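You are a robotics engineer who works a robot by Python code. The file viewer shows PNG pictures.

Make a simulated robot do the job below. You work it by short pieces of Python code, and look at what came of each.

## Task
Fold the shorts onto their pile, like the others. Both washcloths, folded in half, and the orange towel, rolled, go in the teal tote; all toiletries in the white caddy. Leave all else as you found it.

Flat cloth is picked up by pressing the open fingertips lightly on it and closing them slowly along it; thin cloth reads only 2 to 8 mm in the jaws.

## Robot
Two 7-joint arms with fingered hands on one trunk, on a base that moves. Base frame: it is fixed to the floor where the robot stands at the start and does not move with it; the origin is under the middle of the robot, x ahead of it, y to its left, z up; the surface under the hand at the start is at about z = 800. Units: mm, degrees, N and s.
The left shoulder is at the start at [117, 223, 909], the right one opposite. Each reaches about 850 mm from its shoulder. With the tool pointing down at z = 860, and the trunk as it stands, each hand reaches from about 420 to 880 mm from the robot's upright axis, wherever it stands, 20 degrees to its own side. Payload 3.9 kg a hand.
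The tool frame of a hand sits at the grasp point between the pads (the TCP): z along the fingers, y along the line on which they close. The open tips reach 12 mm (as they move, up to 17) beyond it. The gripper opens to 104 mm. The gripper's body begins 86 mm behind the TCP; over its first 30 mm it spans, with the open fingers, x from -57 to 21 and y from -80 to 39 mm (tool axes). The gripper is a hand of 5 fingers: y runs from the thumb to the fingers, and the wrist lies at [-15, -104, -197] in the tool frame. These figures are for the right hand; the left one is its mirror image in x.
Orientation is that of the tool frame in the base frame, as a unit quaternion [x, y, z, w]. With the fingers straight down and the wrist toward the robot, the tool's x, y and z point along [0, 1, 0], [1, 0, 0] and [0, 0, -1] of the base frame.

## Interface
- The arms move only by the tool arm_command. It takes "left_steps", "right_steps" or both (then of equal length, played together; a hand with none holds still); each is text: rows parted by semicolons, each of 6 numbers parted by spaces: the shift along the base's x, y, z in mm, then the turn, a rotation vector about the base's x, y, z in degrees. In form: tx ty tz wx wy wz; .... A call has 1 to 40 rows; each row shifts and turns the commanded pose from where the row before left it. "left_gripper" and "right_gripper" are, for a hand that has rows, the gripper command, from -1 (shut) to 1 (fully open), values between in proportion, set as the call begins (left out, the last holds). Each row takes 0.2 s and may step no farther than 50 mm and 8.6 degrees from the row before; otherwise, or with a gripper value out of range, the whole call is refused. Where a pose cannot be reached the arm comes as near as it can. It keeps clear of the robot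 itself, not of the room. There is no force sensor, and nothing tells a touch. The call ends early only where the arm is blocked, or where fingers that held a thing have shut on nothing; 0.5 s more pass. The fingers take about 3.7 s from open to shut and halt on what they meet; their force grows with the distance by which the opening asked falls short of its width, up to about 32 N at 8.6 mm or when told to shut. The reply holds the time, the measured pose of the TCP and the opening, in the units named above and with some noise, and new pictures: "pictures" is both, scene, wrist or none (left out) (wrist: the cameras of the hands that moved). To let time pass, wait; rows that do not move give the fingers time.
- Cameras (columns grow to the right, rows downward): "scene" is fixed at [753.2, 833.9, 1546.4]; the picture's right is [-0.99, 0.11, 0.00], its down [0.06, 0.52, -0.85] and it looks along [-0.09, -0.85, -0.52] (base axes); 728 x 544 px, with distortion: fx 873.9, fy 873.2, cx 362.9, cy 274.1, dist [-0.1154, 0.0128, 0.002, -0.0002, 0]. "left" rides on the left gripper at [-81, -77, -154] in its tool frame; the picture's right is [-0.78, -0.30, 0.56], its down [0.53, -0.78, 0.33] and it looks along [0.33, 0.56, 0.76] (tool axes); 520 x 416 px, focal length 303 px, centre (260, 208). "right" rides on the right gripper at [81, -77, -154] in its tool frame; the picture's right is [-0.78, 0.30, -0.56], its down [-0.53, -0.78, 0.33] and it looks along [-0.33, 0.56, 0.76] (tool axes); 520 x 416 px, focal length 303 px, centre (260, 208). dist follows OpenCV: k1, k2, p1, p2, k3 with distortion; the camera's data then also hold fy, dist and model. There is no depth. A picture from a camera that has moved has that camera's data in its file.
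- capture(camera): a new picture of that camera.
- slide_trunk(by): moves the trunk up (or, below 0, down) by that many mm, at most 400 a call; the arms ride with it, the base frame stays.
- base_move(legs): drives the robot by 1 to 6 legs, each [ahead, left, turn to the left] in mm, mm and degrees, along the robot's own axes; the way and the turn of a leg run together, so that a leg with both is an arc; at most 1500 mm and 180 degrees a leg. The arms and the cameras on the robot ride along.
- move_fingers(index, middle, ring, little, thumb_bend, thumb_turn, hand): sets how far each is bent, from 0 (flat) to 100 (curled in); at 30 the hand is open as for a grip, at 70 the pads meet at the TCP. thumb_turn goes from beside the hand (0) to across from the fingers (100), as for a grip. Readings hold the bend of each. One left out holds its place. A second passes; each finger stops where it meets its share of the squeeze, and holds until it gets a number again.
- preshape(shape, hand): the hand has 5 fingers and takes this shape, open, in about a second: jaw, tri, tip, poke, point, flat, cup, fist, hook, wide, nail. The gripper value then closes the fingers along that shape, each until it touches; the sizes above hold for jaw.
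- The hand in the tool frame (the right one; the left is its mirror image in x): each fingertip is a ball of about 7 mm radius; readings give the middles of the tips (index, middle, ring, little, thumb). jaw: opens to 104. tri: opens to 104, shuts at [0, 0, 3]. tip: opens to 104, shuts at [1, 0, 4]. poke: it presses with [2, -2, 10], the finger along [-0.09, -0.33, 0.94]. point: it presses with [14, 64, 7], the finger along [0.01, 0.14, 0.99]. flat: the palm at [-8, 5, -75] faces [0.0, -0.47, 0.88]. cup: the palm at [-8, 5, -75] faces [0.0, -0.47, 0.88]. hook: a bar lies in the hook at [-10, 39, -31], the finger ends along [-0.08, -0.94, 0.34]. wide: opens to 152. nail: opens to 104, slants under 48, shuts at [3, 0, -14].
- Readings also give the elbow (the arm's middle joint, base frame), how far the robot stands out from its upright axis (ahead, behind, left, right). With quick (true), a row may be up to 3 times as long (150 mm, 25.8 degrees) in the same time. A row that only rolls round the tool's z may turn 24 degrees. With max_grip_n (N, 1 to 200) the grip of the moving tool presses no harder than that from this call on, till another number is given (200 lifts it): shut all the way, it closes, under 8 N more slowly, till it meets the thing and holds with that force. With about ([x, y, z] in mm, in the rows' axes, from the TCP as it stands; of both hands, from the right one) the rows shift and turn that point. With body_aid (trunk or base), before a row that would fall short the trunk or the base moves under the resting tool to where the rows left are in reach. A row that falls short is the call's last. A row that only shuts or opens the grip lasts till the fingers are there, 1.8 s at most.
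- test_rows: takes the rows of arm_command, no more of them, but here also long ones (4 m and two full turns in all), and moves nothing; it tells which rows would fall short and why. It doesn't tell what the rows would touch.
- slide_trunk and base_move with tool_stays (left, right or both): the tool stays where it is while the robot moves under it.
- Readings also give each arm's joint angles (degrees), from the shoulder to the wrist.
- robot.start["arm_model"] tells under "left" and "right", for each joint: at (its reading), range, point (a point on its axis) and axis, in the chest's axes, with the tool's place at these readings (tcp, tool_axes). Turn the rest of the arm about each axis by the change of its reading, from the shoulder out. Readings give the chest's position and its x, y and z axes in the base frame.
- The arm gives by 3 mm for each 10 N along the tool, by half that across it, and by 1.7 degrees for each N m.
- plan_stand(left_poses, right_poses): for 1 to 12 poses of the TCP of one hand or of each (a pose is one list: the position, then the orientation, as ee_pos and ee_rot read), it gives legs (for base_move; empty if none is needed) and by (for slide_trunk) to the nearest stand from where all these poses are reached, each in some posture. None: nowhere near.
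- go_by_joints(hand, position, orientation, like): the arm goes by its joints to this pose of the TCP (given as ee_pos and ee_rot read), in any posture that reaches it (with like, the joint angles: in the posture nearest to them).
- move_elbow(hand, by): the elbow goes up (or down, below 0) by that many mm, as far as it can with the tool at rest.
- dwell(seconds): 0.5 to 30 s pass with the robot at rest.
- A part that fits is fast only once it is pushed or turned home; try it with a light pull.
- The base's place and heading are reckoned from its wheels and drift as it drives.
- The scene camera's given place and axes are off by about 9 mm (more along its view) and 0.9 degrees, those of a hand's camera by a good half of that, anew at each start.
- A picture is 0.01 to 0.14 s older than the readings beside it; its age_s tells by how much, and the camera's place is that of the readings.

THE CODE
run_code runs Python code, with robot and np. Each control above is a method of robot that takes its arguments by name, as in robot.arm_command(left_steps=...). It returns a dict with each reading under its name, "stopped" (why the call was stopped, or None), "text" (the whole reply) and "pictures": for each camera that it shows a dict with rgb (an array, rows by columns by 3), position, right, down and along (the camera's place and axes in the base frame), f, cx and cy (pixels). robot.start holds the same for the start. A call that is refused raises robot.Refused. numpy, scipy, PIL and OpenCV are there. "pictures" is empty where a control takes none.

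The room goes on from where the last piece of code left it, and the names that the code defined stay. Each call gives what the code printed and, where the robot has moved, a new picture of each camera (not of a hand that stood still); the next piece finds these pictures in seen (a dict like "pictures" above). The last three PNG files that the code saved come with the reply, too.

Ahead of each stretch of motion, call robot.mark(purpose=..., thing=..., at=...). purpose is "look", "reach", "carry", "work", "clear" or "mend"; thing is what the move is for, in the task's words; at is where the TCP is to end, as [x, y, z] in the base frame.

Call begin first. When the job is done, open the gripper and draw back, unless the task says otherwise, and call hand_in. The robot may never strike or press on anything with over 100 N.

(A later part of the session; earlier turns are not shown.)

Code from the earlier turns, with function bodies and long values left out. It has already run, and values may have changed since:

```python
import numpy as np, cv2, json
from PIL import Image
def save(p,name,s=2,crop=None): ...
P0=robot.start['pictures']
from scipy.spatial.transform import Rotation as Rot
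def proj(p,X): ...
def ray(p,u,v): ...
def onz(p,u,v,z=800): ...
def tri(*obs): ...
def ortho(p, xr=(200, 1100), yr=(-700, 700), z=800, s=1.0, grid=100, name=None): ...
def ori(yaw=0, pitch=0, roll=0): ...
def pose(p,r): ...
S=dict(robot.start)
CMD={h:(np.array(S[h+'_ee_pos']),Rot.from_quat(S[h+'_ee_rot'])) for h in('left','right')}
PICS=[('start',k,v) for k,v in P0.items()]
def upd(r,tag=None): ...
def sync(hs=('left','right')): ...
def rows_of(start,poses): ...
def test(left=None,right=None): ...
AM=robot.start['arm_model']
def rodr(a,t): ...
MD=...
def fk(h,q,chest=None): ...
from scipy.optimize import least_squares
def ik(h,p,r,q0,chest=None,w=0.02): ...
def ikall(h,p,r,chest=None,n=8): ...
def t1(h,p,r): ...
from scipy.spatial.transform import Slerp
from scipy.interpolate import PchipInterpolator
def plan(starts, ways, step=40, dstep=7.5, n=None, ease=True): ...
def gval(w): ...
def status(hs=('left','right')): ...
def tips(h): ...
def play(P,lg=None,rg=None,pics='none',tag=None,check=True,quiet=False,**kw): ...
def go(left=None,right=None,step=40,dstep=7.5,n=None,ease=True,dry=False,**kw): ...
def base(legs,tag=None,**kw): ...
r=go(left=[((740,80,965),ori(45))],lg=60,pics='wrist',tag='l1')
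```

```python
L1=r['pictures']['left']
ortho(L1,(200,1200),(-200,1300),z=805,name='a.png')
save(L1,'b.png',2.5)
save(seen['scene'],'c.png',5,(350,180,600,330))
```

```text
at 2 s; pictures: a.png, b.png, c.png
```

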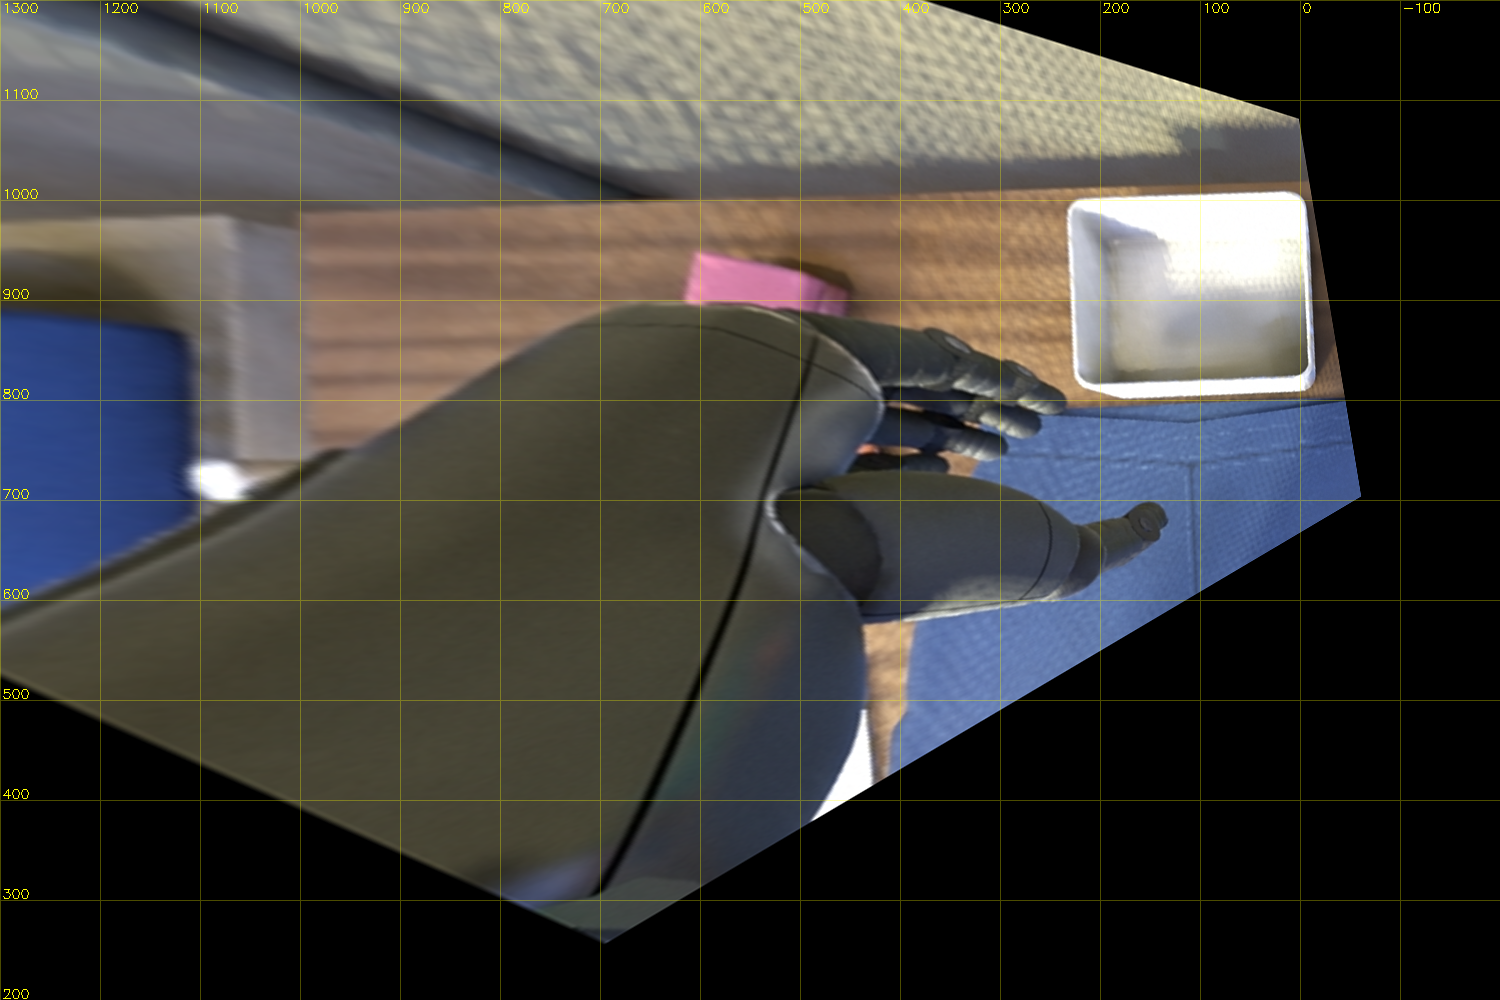

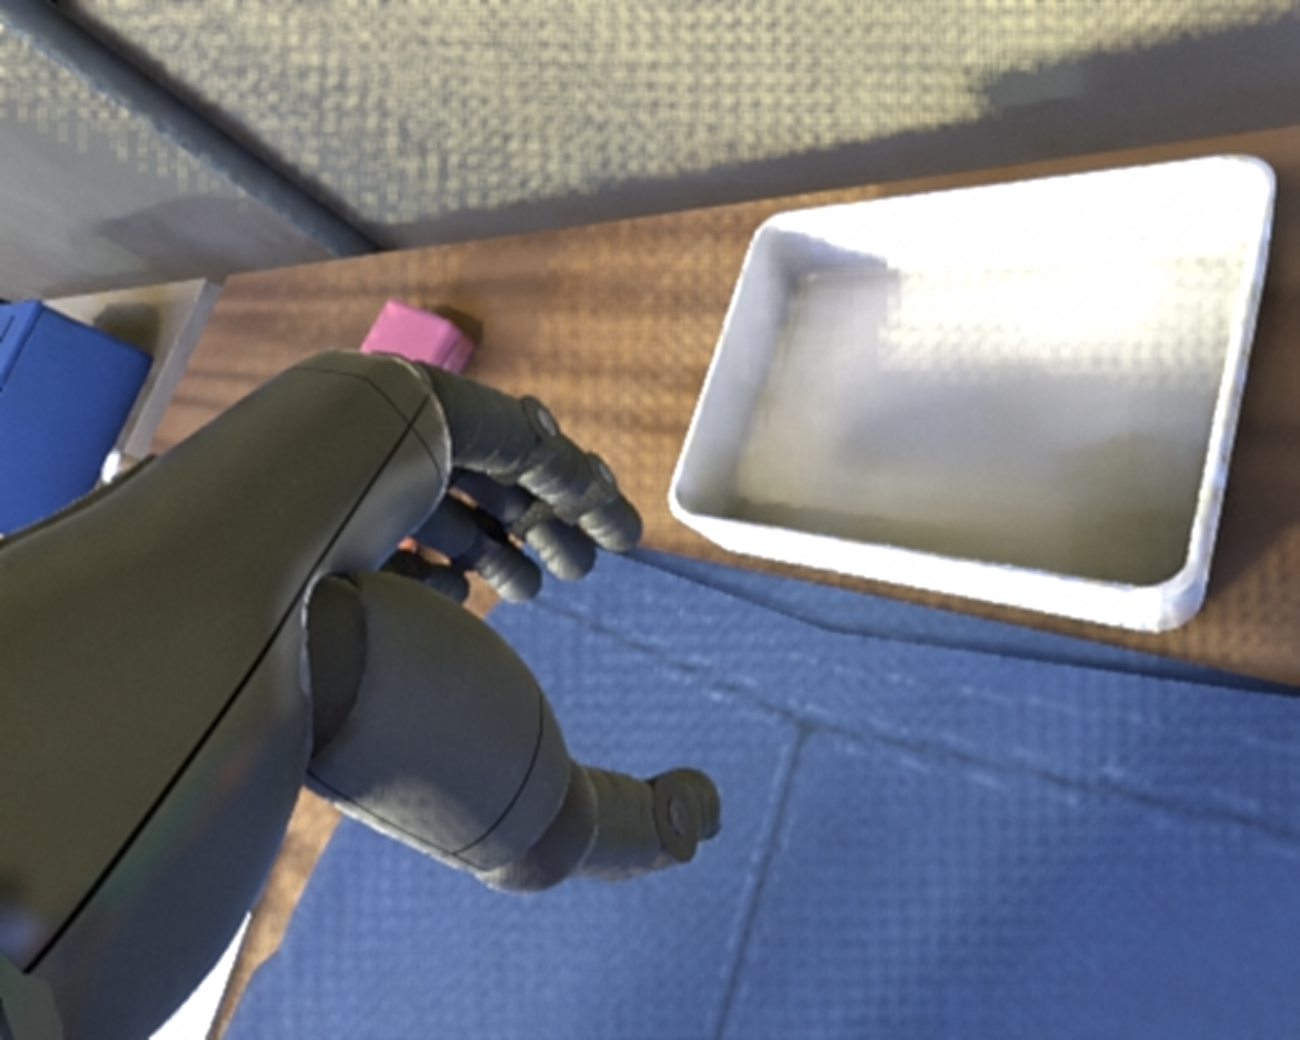

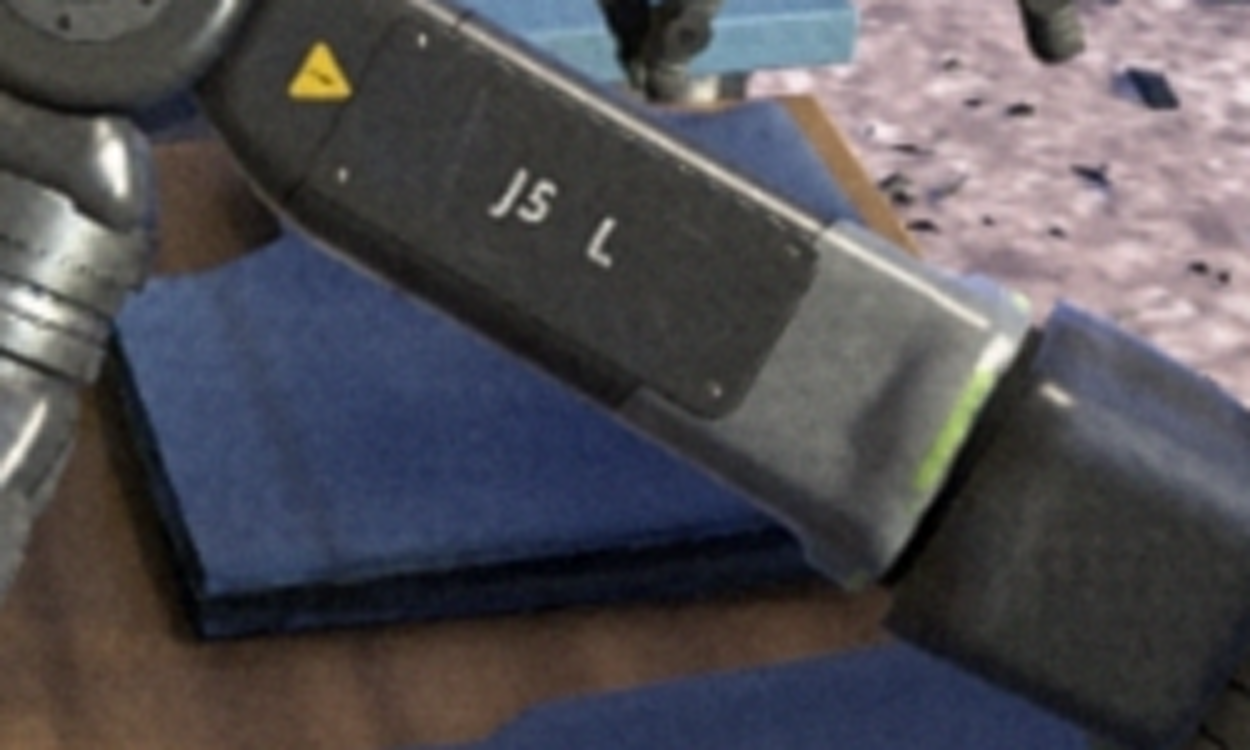

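```python
def tilt(r,fx=0,fy=0):
    # fingers lean toward +x by fx degrees, toward +y by fy degrees (base axes)
    return Rot.from_rotvec([fy,-fx,0],degrees=True)*r
Lw=[((560,150,980),ori(-20)),((350,138,930),ori(-90)),((345,138,812),ori(-90)),((345,108,812),ori(-90)),((345,-10,1020),ori(-90)),((345,-100,960),ori(-90)),((345,-175,835),ori(-90))]
Rw=[((520,-200,1000),ori(20)),((735,40,930),ori(55)),((750,50,812),ori(55)),((735,22,812),ori(55)),((738,-19,915),tilt(ori(55),15,5)),((742,-45,880),tilt(ori(60),25,10)),((745,-60,835),tilt(ori(60),25,10))]
test(Lw,Rw);
for th in (0,):
    Lw2=[(p,(ori(-70) if i else o)) for i,(p,o) in enumerate(Lw)]
    test(Lw2,Rw);
```

```text
right hand would fall short: row 2, 3, 4, 5, 6, 7 (row 2: joint 2 at its end (1 is at the shoulder); short by 184.0 mm and 20.0 degrees; another posture of the arm reaches the last pose; with body_aid the robot looks for a place from which the rows are in reach)
left fingertips at the last pose, as now bent (base frame): [[338.0, -211.0, 832.0], [355.0, -211.0, 832.0], [371.0, -212.0, 836.0], [386.0, -214.0, 848.0], [344.0, -136.0, 833.0]]
right fingertips at the last pose, as now bent (base frame): [[765.0, -7.0, 852.0], [779.0, -15.0, 857.0], [791.0, -25.0, 865.0], [795.0, -38.0, 885.0], [720.0, -108.0, 813.0]]
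left hand would fall short: row 3, 4, 6, 7 (row 3: joint 4 at its end (1 is at the shoulder); short by 7.0 mm and 0.0 degrees; another posture of the arm reaches the last pose; with body_aid the robot looks for a place from which the rows are in reach)
right hand would fall short: row 2, 3, 4, 5, 6, 7 (row 2: joint 2 at its end (1 is at the shoulder); short by 185.0 mm and 20.0 degrees; another posture of the arm reaches the last pose; with body_aid the robot looks for a place from which the rows are in reach)
left fingertips at the last pose, as now bent (base frame): [[351.0, -211.0, 832.0], [367.0, -205.0, 832.0], [383.0, -201.0, 836.0], [397.0, -197.0, 848.0], [331.0, -139.0, 833.0]]
right fingertips at the last pose, as now bent (base frame): [[765.0, -7.0, 852.0], [779.0, -15.0, 857.0], [791.0, -25.0, 865.0], [795.0, -38.0, 885.0], [720.0, -108.0, 813.0]]
at 2 s; pictures: scene
```

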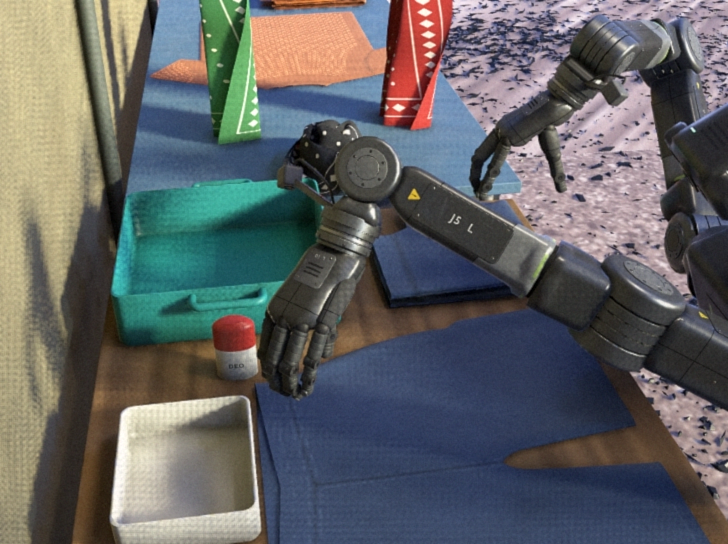

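```python
robot.mark(purpose='reach',thing='shorts',at=[345,375,812])
r=go(left=[((560,150,975),ori(-20)),((350,138,945),ori(-90))],lg=46,pics='both',tag='l2',dstep=8.3)
print(S['left_fingertips'])
for a in ikall('right',(725,30,945),ori(55),n=10): print(a)
save(r['pictures']['scene'],'a.png',5,(350,180,600,330))
```

```text
t 6.5 rows 18
left [350.1 138.9 945.4] err [0.1 0.9 0.4] [0.2 0.  0.2] w 45.6 bend [52.0, 52.0, 52.0, 52.0, 53.0, 100.0] q [125, 55, -53, 122, 132, -87, -7] elb [309.0, 483.0, 967.0]
[[-6.5, 30.3, 3.3], [10.0, 30.0, 2.8], [26.6, 29.6, -0.1], [41.7, 33.6, -11.9], [-0.3, -30.9, 2.3]]
(array([131.,  -6., -67.,  19.,  94., -81., -26.]), array([ 420., -168., 1022.]))
(array([ 142.,   -9., -141.,   19.,   -9.,   72.,  145.]), array([ 403., -159., 1056.]))
(array([127., -20.,  35.,  19.,  -9., -92., -38.]), array([ 413., -121., 1006.]))
(array([132.,  -6., -75.,  19., -78.,  80., 153.]), array([ 418., -170., 1026.]))
(array([128.,  -8., -47.,  19.,  74., -85., -27.]), array([ 422., -162., 1013.]))
(array([128.,  -8., -44.,  19.,  70., -85., -27.]), array([ 422., -161., 1011.]))
at 6 s; pictures: scene, left, a.png
```

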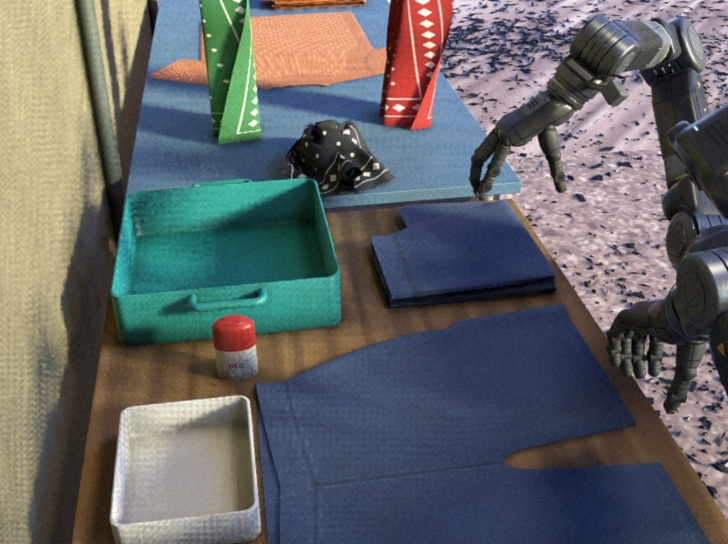

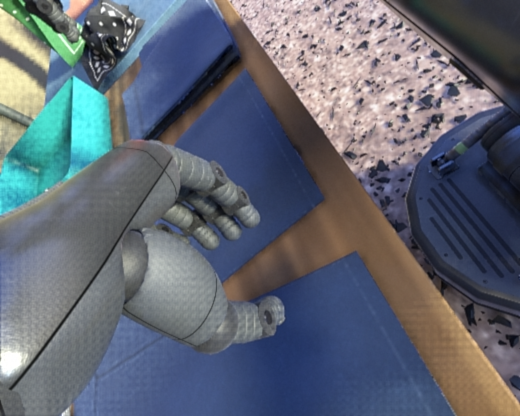

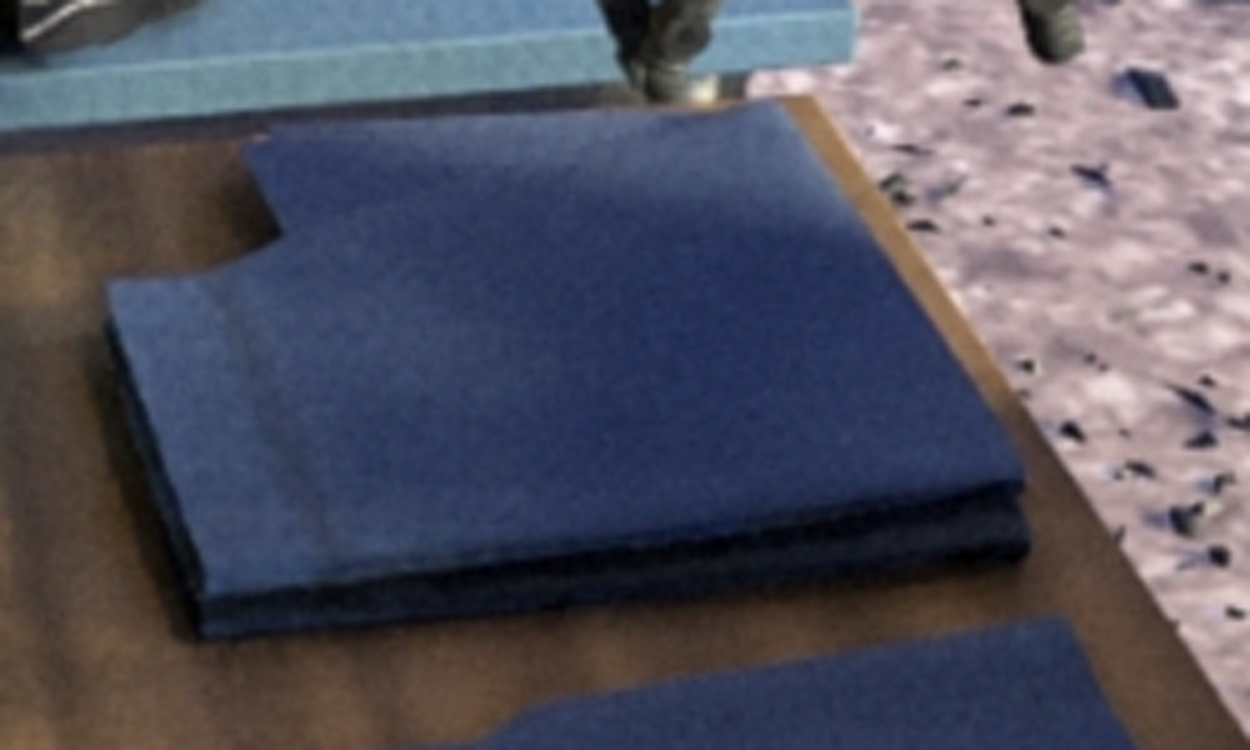

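```python
L2=r['pictures']['left'];SC2=r['pictures']['scene']
q,e=ik('right',np.array([610,-60,1005.]),ori(45),np.array([135,20,-75,70,85,-90,0.]));print(q.round(),e,fk('right',q)[2][3].round())
robot.mark(purpose='reach',thing='shorts',at=[750,290,812])
r=upd(robot.go_by_joints(hand='right',position=[610,-60,1005],orientation=list(ori(45).as_quat()),like=list(map(float,q))))
print(r['text']);CMD['right']=(np.array([610,-60,1005.]),ori(45));status()
```

```text
[133.  25. -67.  74.  95. -88.  10.] 0.0021419311578368314 [ 398. -342. 1027.]
Traceback (most recent call last):
  File "code10", line 4, in <module>
    r=upd(robot.go_by_joints(hand='right',position=[610,-60,1005],orientation=list(ori(45).as_quat()),like=list(map(float,q))))
          ~~~~~~~~~~~~~~~~~~^^^^^^^^^^^^^^^^^^^^^^^^^^^^^^^^^^^^^^^^^^^^^^^^^^^^^^^^^^^^^^^^^^^^^^^^^^^^^^^^^^^^^^^^^^^^^^^^^^
Refused: it found no way there; nothing moved
at 6 s; pictures: scene
```

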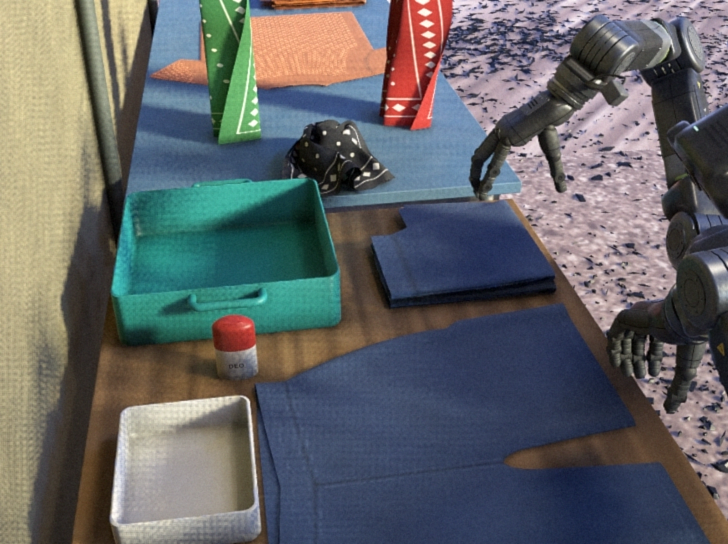

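```python
q0=np.array(S['right_joint angles'])
def jpath(h,q0,q1):
    ts=np.linspace(0,1,21);Pp=np.array([fk(h,q0+(q1-q0)*t)[0] for t in ts]);E=np.array([fk(h,q0+(q1-q0)*t)[2][3] for t in ts])
    d=Pp[-1]-Pp[0];u=np.clip((Pp-Pp[0])@d/(d@d),0,1);dev=np.linalg.norm(Pp-Pp[0]-np.outer(u,d),axis=1).max()
    return dev,min(Pp[0,2],Pp[-1,2])-Pp[:,2].min(),Pp,E
print(jpath('right',q0,q)[:2]);print(jpath('right',q0,q)[2][::2].round())
res=[]
for p in [(450,-300,1005),(520,-300,1005),(560,-200,1005),(500,-380,980),(420,-400,980),(600,-300,1005),(610,-60,1005),(420,-260,1005)]:
  for yaw in (0,30):
    for seed in ([135,20,-75,70,85,-90,0],[110,50,-45,100,110,-90,30],[90,70,-20,110,120,-90,40],[60,75,0,110,120,-90,40]):
        q1,e=ik('right',np.array(p,float),ori(yaw),np.array(seed,float),w=0.02)
        if e<2 and q1[1]<85:
            d,s,_,E=jpath('right',q0,q1);res.append((round(d),round(s),p,yaw,q1.round().tolist(),E[-1].round().tolist()))
for a in sorted(res)[:25]:print(a)
```

```text
(np.float64(168.8193281344192), np.float64(40.92739059759947))
[[ 409. -242. 1007.]
 [ 418. -304. 1027.]
 [ 429. -355. 1027.]
 [ 449. -386. 1011.]
 [ 479. -390.  989.]
 [ 517. -367.  972.]
 [ 555. -321.  964.]
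 [ 585. -257.  966.]
 [ 603. -186.  976.]
 [ 611. -118.  989.]
 [ 610.  -60. 1005.]]
(46, 9, (420, -400, 980), 0, [120.0, 80.0, -40.0, 112.0, 94.0, -112.0, 31.0], [185.0, -542.0, 935.0])
(46, 9, (420, -400, 980), 0, [120.0, 80.0, -40.0, 112.0, 94.0, -112.0, 31.0], [185.0, -542.0, 935.0])
(49, 2, (420, -400, 980), 30, [103.0, 76.0, -21.0, 103.0, 104.0, -112.0, 3.0], [204.0, -539.0, 915.0])
(49, 2, (420, -400, 980), 30, [103.0, 76.0, -21.0, 103.0, 104.0, -112.0, 3.0], [204.0, -539.0, 915.0])
(50, 4, (420, -400, 980), 30, [115.0, 81.0, -37.0, 103.0, 108.0, -107.0, 2.0], [181.0, -544.0, 930.0])
(50, 15, (420, -400, 980), 0, [143.0, 82.0, -66.0, 112.0, 96.0, -107.0, 31.0], [164.0, -545.0, 949.0])
(53, 10, (420, -400, 980), 30, [141.0, 83.0, -66.0, 103.0, 111.0, -102.0, 0.0], [161.0, -546.0, 944.0])
(97, 19, (500, -380, 980), 0, [122.0, 68.0, -47.0, 103.0, 84.0, -109.0, 30.0], [246.0, -522.0, 946.0])
(98, 18, (500, -380, 980), 0, [116.0, 66.0, -39.0, 103.0, 81.0, -112.0, 30.0], [259.0, -517.0, 936.0])
(98, 18, (500, -380, 980), 0, [116.0, 66.0, -39.0, 103.0, 81.0, -112.0, 30.0], [259.0, -517.0, 936.0])
(98, 23, (500, -380, 980), 0, [139.0, 72.0, -69.0, 103.0, 89.0, -101.0, 30.0], [219.0, -528.0, 970.0])
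(98, 24, (450, -300, 1005), 30, [123.0, 64.0, -41.0, 106.0, 103.0, -109.0, 19.0], [267.0, -510.0, 956.0])
(98, 25, (450, -300, 1005), 30, [140.0, 69.0, -64.0, 106.0, 108.0, -100.0, 17.0], [230.0, -522.0, 982.0])
(99, 12, (500, -380, 980), 30, [118.0, 68.0, -43.0, 94.0, 98.0, -105.0, 0.0], [248.0, -522.0, 938.0])
(99, 24, (450, -300, 1005), 30, [119.0, 61.0, -35.0, 106.0, 101.0, -112.0, 20.0], [280.0, -504.0, 947.0])
(99, 24, (450, -300, 1005), 30, [119.0, 61.0, -35.0, 106.0, 101.0, -112.0, 20.0], [280.0, -504.0, 947.0])
(100, 16, (500, -380, 980), 30, [135.0, 72.0, -67.0, 94.0, 104.0, -97.0, -1.0], [220.0, -529.0, 963.0])
(101, 11, (500, -380, 980), 30, [108.0, 63.0, -28.0, 94.0, 92.0, -112.0, 1.0], [275.0, -510.0, 918.0])
(101, 11, (500, -380, 980), 30, [110.0, 64.0, -31.0, 94.0, 94.0, -110.0, 1.0], [268.0, -513.0, 923.0])
(101, 36, (450, -300, 1005), 0, [145.0, 66.0, -67.0, 113.0, 96.0, -108.0, 48.0], [239.0, -513.0, 1000.0])
(102, 35, (450, -300, 1005), 0, [138.0, 64.0, -58.0, 113.0, 94.0, -112.0, 48.0], [253.0, -510.0, 989.0])
(102, 36, (450, -300, 1005), 0, [138.0, 64.0, -58.0, 113.0, 94.0, -112.0, 48.0], [253.0, -510.0, 989.0])
(102, 36, (450, -300, 1005), 0, [138.0, 64.0, -58.0, 113.0, 94.0, -112.0, 48.0], [253.0, -510.0, 989.0])
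(104, 23, (420, -260, 1005), 30, [143.0, 67.0, -63.0, 113.0, 111.0, -100.0, 26.0], [235.0, -517.0, 991.0])
(104, 24, (420, -260, 1005), 30, [126.0, 61.0, -41.0, 113.0, 106.0, -109.0, 30.0], [276.0, -503.0, 965.0])
at 6 s; pictures: none, as the robot has not moved
```

```python
for p,yaw in [((540,-250,1005),30),((500,-320,1000),30),((450,-380,990),30)]:
    q,e=ik('right',np.array(p,float),ori(yaw),np.array([125,55,-50,100,100,-102,10.]));print(q.round(),round(e,1),fk('right',q)[2][3].round(),jpath('right',q0,q)[:2])
    try:
        r=upd(robot.go_by_joints(hand='right',position=list(map(float,p)),orientation=list(map(float,ori(yaw).as_quat())),like=list(map(float,q))))
        CMD['right']=(np.array(p,float),ori(yaw));print(r['stopped'],r['time_s']);status();break
    except robot.Refused as ex: print('refused',ex)
Rw=[((735,40,930),ori(55)),((750,50,812),ori(55)),((735,22,812),ori(55)),((738,-19,915),tilt(ori(55),15,5)),((742,-45,880),tilt(ori(60),25,10)),((745,-60,835),tilt(ori(60),25,10))]
test(Lw[1:],Rw);
```

```text
[ 127.   51.  -53.   94.   94. -102.   17.] 0.0 [ 323. -468.  978.] (np.float64(152.98959512519062), np.float64(35.096561786348275))
refused it found no way there; nothing moved
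[ 125.   63.  -49.   97.   99. -104.   10.] 0.0 [ 272. -507.  960.] (np.float64(119.7002874510469), np.float64(24.67244620236204))
refused it found no way there; nothing moved
[ 124.   75.  -47.  100.  105. -106.    4.] 0.0 [ 211. -535.  944.] (np.float64(67.9734145723072), np.float64(12.104863400797171))
refused it found no way there; nothing moved
right hand would fall short: row 1, 2, 3, 4, 5, 6 (row 1: joint 2 at its end (1 is at the shoulder); short by 185.0 mm and 23.0 degrees; another posture of the arm reaches the last pose; with body_aid the robot looks for a place from which the rows are in reach)
left fingertips at the last pose, as now bent (base frame): [[338.0, -204.0, 832.0], [355.0, -204.0, 832.0], [371.0, -204.0, 836.0], [386.0, -207.0, 848.0], [344.0, -143.0, 833.0]]
right fingertips at the last pose, as now bent (base frame): [[765.0, -7.0, 852.0], [779.0, -15.0, 857.0], [791.0, -25.0, 865.0], [795.0, -38.0, 885.0], [720.0, -108.0, 813.0]]
at 6 s; pictures: scene
```

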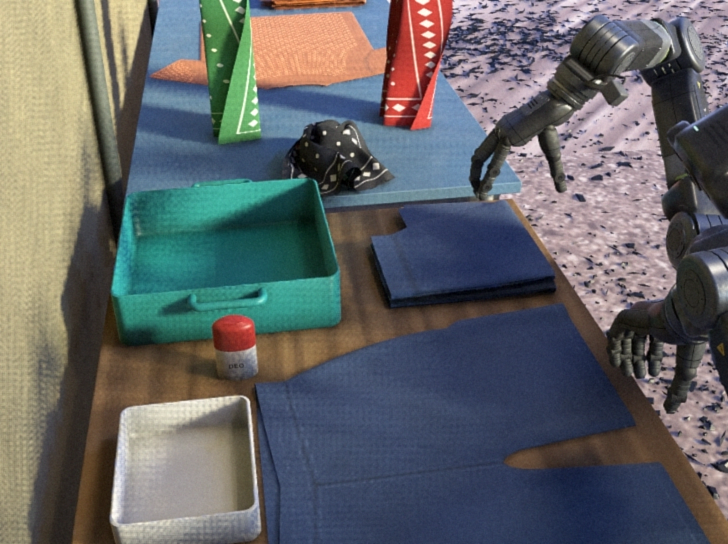

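```python
def tt(h,way):
    t=robot.test_rows(**{h+'_steps':rows_of(CMD[h],[(np.array(p,float),o) for p,o in way])})['text']
    return t.split('\n')[0][:200]
end=[((735,40,930),ori(55)),((750,50,812),ori(55))]
for via in [[((420,-420,930),ori(30))],[((480,-400,900),ori(30))],[((450,-480,950),ori(30))],[((520,-350,930),ori(20,30))],[((520,-300,980),ori(20,45))],[((600,-400,950),ori(0,0))],[((450,-400,900),ori(0,30))],[((500,-250,900),ori(0,30))],[((500,-250,900),ori(40,30))],[((450,-150,900),ori(60,30))],[((450,-300,950),ori(60,45))]]:
    print(via[0][0],via[0][1].as_matrix()[:,2].round(2),tt('right',via+end))
```

```text
(420, -420, 930) [ 0.  0. -1.] right hand would fall short: row 2, 3 (row 2: joint 2 at its end (1 is at the shoulder); short by 169.0 mm and 7.0 degrees; another posture of the arm reaches the last pose; with body_aid the robot lo
(480, -400, 900) [ 0.  0. -1.] right hand would fall short: row 2, 3 (row 2: joint 2 at its end (1 is at the shoulder); short by 169.0 mm and 9.0 degrees; another posture of the arm reaches the last pose; with body_aid the robot lo
(450, -480, 950) [ 0.  0. -1.] right hand would fall short: row 2, 3 (row 2: joint 2 at its end (1 is at the shoulder); short by 175.0 mm and 7.0 degrees; another posture of the arm reaches the last pose; with body_aid the robot lo
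(520, -350, 930) [ 0.47  0.17 -0.87] right hand would fall short: row 2 (row 2: the arm is stretched; short by 3.0 mm and 0.0 degrees; another posture of the arm reaches the last pose; with body_aid the robot looks for a place from which
(520, -300, 980) [ 0.66  0.24 -0.71] every row is in reach
(600, -400, 950) [ 0.  0. -1.] right hand would fall short: row 2, 3 (row 2: joint 2 at its end (1 is at the shoulder); short by 192.0 mm and 23.0 degrees; another posture of the arm reaches the last pose; with body_aid the robot l
(450, -400, 900) [ 0.5   0.   -0.87] every row is in reach
(500, -250, 900) [ 0.5   0.   -0.87] right hand would fall short: row 1, 2, 3 (row 1: joint 4 at its end (1 is at the shoulder); short by 10.0 mm and 2.0 degrees; another posture of the arm reaches the last pose; with body_aid the robot 
(500, -250, 900) [ 0.38  0.32 -0.87] right hand would fall short: row 2, 3 (row 2: joint 2 at its end (1 is at the shoulder); short by 126.0 mm and 11.0 degrees; another posture of the arm reaches the last pose; with body_aid the robot l
(450, -150, 900) [ 0.25  0.43 -0.87] right hand would fall short: row 2, 3 (row 2: joint 2 at its end (1 is at the shoulder); short by 129.0 mm and 12.0 degrees; another posture of the arm reaches the last pose; with body_aid the robot l
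(450, -300, 950) [ 0.35  0.61 -0.71] every row is in reach
at 6 s; pictures: scene
```

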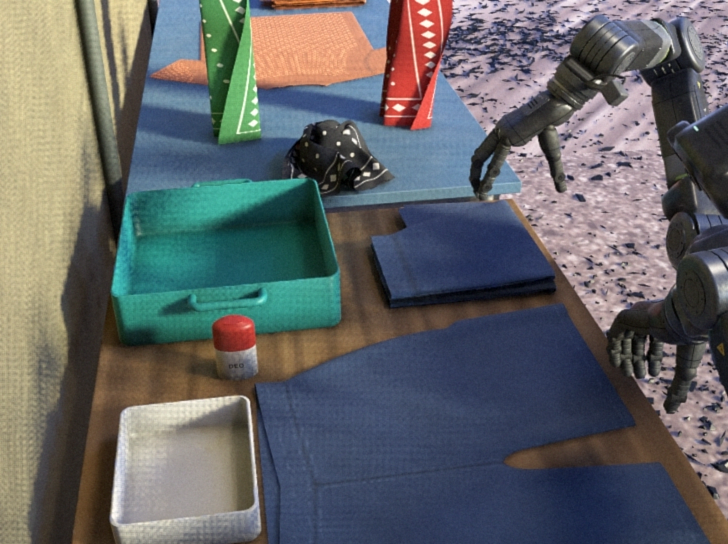

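```python
r=go(right=[((520,-290,1000),ori(25,45))],rg=46,dstep=8.3)
print(tt('right',end))
print(tt('right',[((620,-150,1000),ori(40,35))]+end))
```

```text
t 9.2 rows 8
right [ 519.  -289.  1000.8] err [-1.   1.   0.8] [ 0.2  0.3 -0.1] w 44.4 bend [52.0, 52.0, 52.0, 52.0, 53.0, 100.0] q [30, 86, 30, 128, 86, -44, 22] elb [135.0, -551.0, 899.0]
every row is in reach
right hand would fall short: row 2 (row 2: the arm is stretched; short by 3.0 mm and 0.0 degrees; another posture of the arm reaches the last pose; with body_aid the robot looks for a place from which
at 9 s; pictures: scene, right
```

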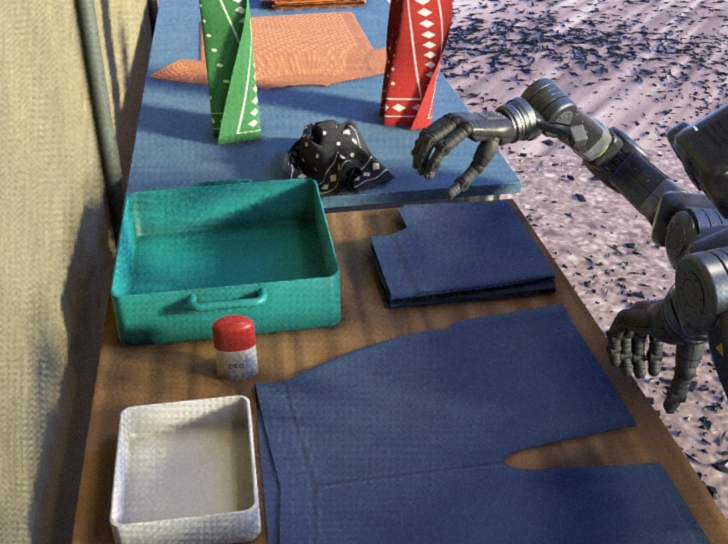

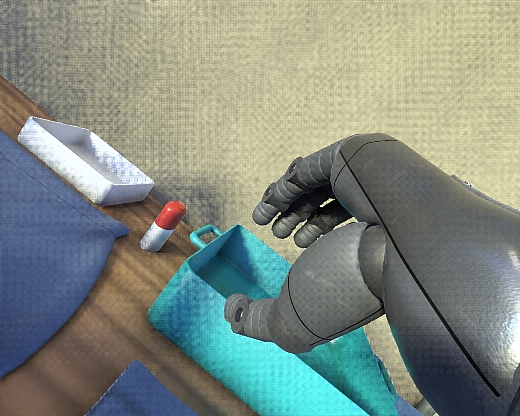

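```python
R1=seen['right'];PICS.append(('r1','right',R1))
q0=np.array(S['right_joint angles'])
for p,o in [((540,-260,1000),(30,35)),((560,-240,1000),(30,35)),((540,-270,1000),(30,40)),((580,-220,1000),(35,35))]:
    for q1_ in (125,145):
        q,e=ik('right',np.array(p,float),ori(*o),np.array([q1_,72,60-q1_,120,86,-55,22.]))
        d,s,Pp,E=jpath('right',q0,q);print(p,o,q.round(),round(e,1),round(d),round(s),E[::4].round().tolist())
```

```text
(540, -260, 1000) (30, 35) [124.  80. -63. 119.  93. -52.  18.] 0.0 5 3 [[135.0, -550.0, 899.0], [146.0, -550.0, 895.0], [159.0, -548.0, 896.0], [172.0, -546.0, 904.0], [182.0, -544.0, 917.0], [188.0, -542.0, 935.0]]
(540, -260, 1000) (30, 35) [143.  81. -84. 119.  96. -49.  17.] 0.0 5 3 [[135.0, -550.0, 899.0], [147.0, -550.0, 897.0], [160.0, -548.0, 901.0], [172.0, -546.0, 912.0], [178.0, -545.0, 929.0], [177.0, -543.0, 949.0]]
(560, -240, 1000) (30, 35) [124.  75. -64. 117.  89. -52.  21.] 0.0 10 5 [[135.0, -550.0, 899.0], [148.0, -549.0, 890.0], [167.0, -547.0, 888.0], [187.0, -543.0, 896.0], [205.0, -539.0, 914.0], [215.0, -534.0, 940.0]]
(560, -240, 1000) (30, 35) [142.  76. -85. 117.  91. -47.  21.] 0.0 6 4 [[135.0, -550.0, 899.0], [149.0, -549.0, 892.0], [169.0, -547.0, 894.0], [187.0, -543.0, 907.0], [199.0, -540.0, 931.0], [200.0, -536.0, 961.0]]
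(540, -270, 1000) (30, 40) [123.  84. -65. 121.  94. -44.  15.] 0.0 3 1 [[135.0, -550.0, 899.0], [143.0, -550.0, 899.0], [151.0, -549.0, 903.0], [158.0, -548.0, 909.0], [163.0, -548.0, 918.0], [164.0, -547.0, 928.0]]
(540, -270, 1000) (30, 40) [142.  85. -86. 121.  95. -42.  15.] 0.0 8 0 [[135.0, -550.0, 899.0], [144.0, -550.0, 901.0], [153.0, -549.0, 906.0], [159.0, -548.0, 915.0], [161.0, -548.0, 926.0], [158.0, -547.0, 937.0]]
(580, -220, 1000) (35, 35) [122.  70. -64. 112.  92. -50.  15.] 0.0 17 7 [[135.0, -550.0, 899.0], [150.0, -548.0, 885.0], [174.0, -545.0, 880.0], [201.0, -539.0, 888.0], [225.0, -533.0, 909.0], [241.0, -525.0, 942.0]]
(580, -220, 1000) (35, 35) [139.  72. -84. 112.  96. -44.  14.] 0.0 10 6 [[135.0, -550.0, 899.0], [152.0, -548.0, 887.0], [176.0, -545.0, 887.0], [201.0, -540.0, 901.0], [219.0, -534.0, 929.0], [224.0, -528.0, 967.0]]
at 9 s; pictures: none, as the robot has not moved
```

```python
p=(580,-220,1000);o=ori(35,35)
try:
    r=upd(robot.go_by_joints(hand='right',position=list(map(float,p)),orientation=list(map(float,o.as_quat())),like=[139.,72.,-84.,112.,96.,-44.,14.]))
    CMD['right']=(np.array(p,float),o);print(r['stopped'],r['time_s']);status()
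    Rw[0]=((720,30,950),ori(55))
    test(Lw[1:],Rw);
except robot.Refused as ex: print('refused',ex)
```

```text
None 13.2
left [350.3 138.6 945.1] err [0.3 0.6 0.1] [0.1 0.2 0.1] w 45.6 bend [52.0, 52.0, 52.0, 52.0, 53.0, 100.0] q [126, 56, -54, 122, 133, -86, -8] elb [306.0, 484.0, 969.0]
right [ 580.2 -219.4  999.5] err [ 0.2  0.6 -0.5] [ 0.   0.3 -0.1] w 44.4 bend [52.0, 52.0, 52.0, 52.0, 53.0, 100.0] q [134, 71, -77, 113, 95, -47, 15] elb [229.0, -527.0, 959.0]
every row is in reach
left fingertips at the last pose, as now bent (base frame): [[338.0, -204.0, 832.0], [355.0, -204.0, 832.0], [371.0, -204.0, 836.0], [386.0, -207.0, 848.0], [344.0, -143.0, 833.0]]
right fingertips at the last pose, as now bent (base frame): [[754.0, -31.0, 840.0], [768.0, -40.0, 845.0], [780.0, -48.0, 854.0], [788.0, -57.0, 869.0], [733.0, -85.0, 821.0]]
at 13 s; pictures: scene, right
```

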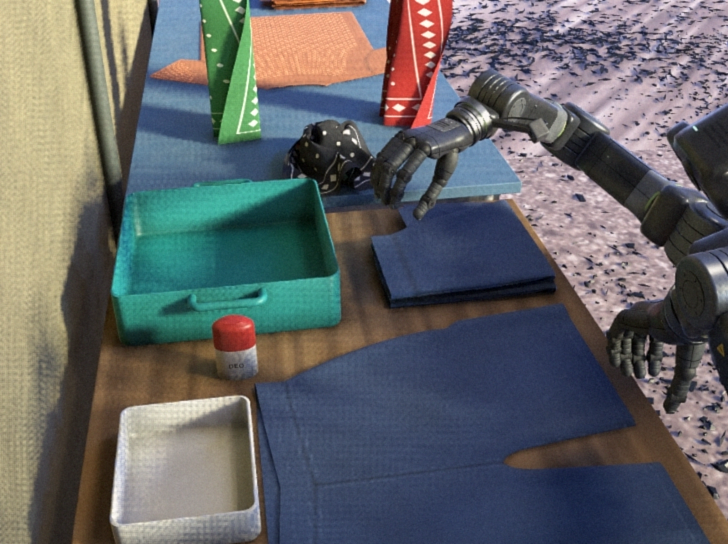

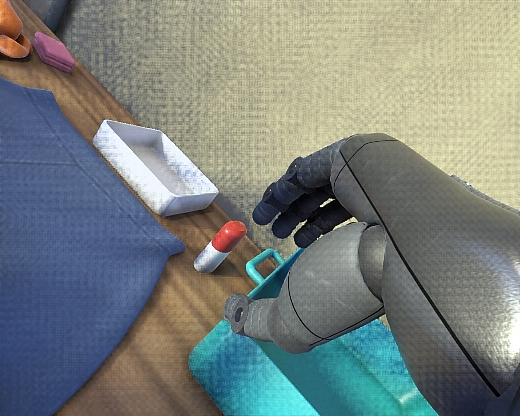

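```python
R2=seen['right'];PICS.append(('r2','right',R2))
r=go(right=[((720,30,950),ori(55))],pics='both',tag='r3')
R3=r['pictures']['right'];SC3=r['pictures']['scene']
save(R3,'a.png',2.5)
ortho(R3,(200,1100),(-200,1200),z=805,name='b.png');
```

```text
t 16.2 rows 9
right [720.7  29.9 950.8] err [ 0.7 -0.1  0.8] [-0.1 -0.1 -0. ] w 44.4 bend [52.0, 52.0, 52.0, 52.0, 53.0, 100.0] q [134, -2, -82, 26, 109, -78, -23] elb [419.0, -190.0, 1033.0]
at 16 s; pictures: scene, right, a.png, b.png
```

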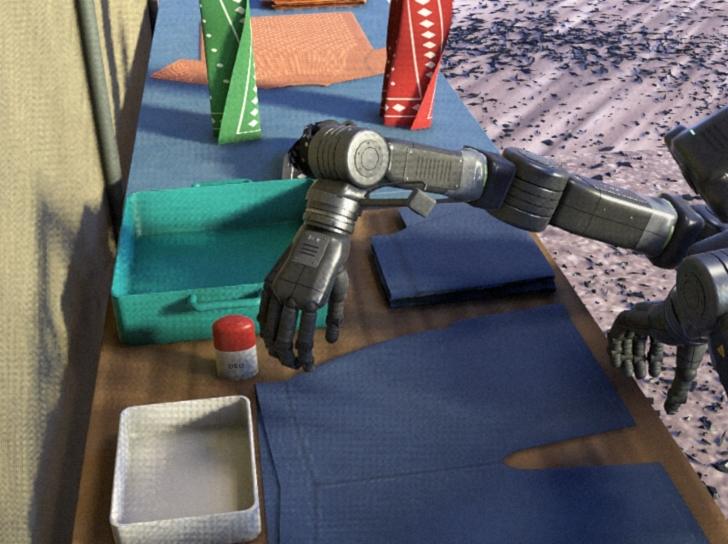

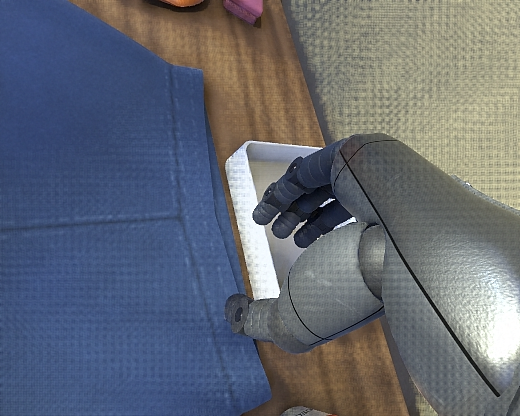

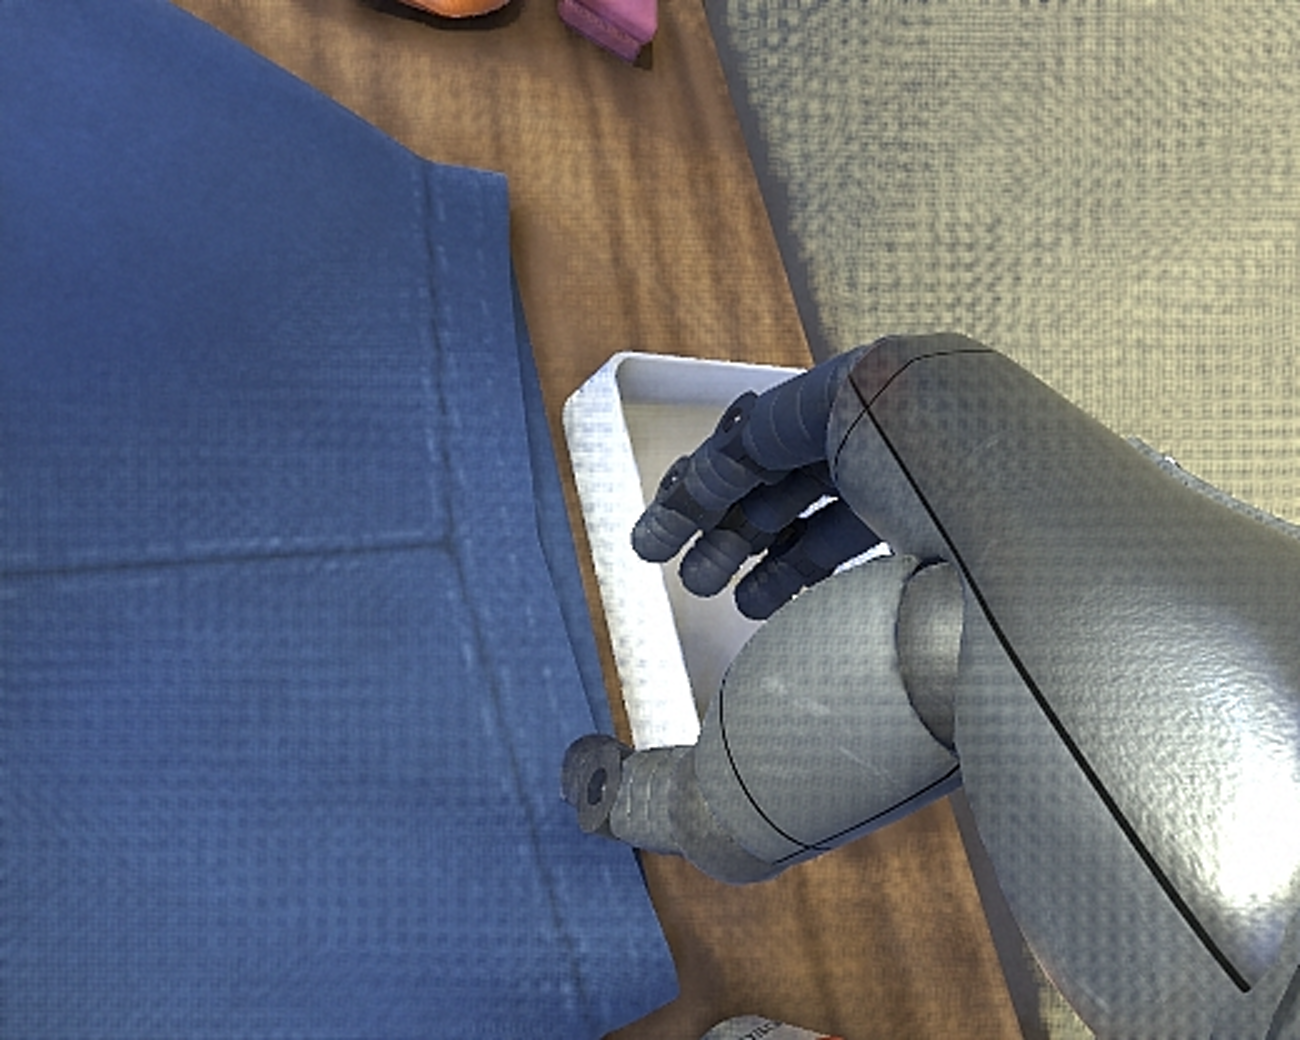

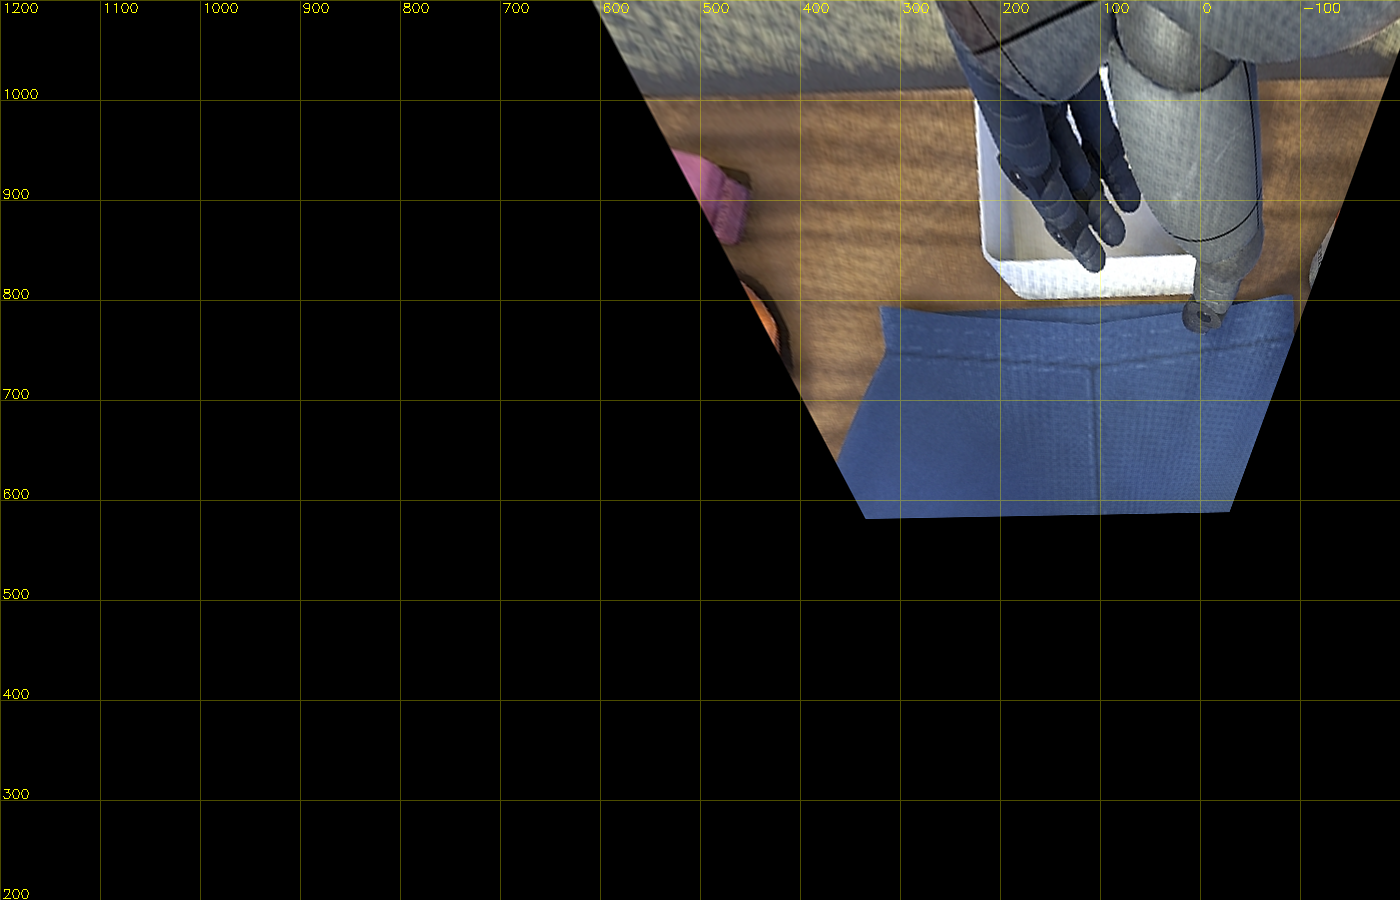

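```python
def u2(x,y,s): return ((x+.5)/s-.5,(y+.5)/s-.5)
V={'S':SC2,'L0':P0['left'],'L1':L1,'L2':L2,'R0':P0['right'],'R1':R1,'R2':R2,'R3':R3}
OB=[('S','A',*u2(511,768,2)),('S','C',*u2(636,968,2)),('S','D',*u2(1009,921,2)),('S','E',*u2(1126,607,2)),('S','F',*u2(1270,850,2)),('S','G',*u2(1322,925,2)),('S','J',*u2(560,972,2)),
('L0','A',*u2(793,78,2)),('L0','H',*u2(835,110,2)),('L0','C',*u2(575,348,2)),('L0','D',*u2(782,716,2)),
('L1','C',*u2(805,725,2.5)),('L1','J',*u2(830,630,2.5)),('L2','E',246,68),('L2','F',324,200),('L2','G',357,252),
('R0','A',*u2(394,58,2)),('R0','H',*u2(376,88,2)),('R0','E',*u2(224,737,2)),('R2','A',185,250),('R2','B',52,90),('R1','A',130,232),
('R3','A',*u2(679,993,2.5)),('R3','B',*u2(506,174,2.5)),('R3','C',*u2(452,543,2.5)),('R3','J',*u2(541,542,2.5))]
def montage(items,name,h=12,s=8,cols=7):
    tiles=[]
    for p,lab,u,v in items:
        M=np.array([[s,0,-(u-h)*s],[0,s,-(v-h)*s]],float)
        t=cv2.warpAffine(p['rgb'],M,(2*h*s,2*h*s),flags=cv2.INTER_CUBIC)
        c=h*s
        for a,b in(((c-14,c),(c-5,c)),((c+5,c),(c+14,c)),((c,c-14),(c,c-5)),((c,c+5),(c,c+14))): cv2.line(t,a,b,(255,255,0),1)
        cv2.putText(t,lab,(3,14),0,0.5,(255,255,255),1);t[-1]=0;t[:,-1]=0;tiles.append(t)
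    while len(tiles)%cols: tiles.append(np.zeros_like(tiles[0]))
    Image.fromarray(np.vstack([np.hstack(tiles[i:i+cols]) for i in range(0,len(tiles),cols)])).save(name)
montage([(V[a],a+' '+b,u,v) for a,b,u,v in OB],'a.png')
```

```text
at 16 s; pictures: a.png
```

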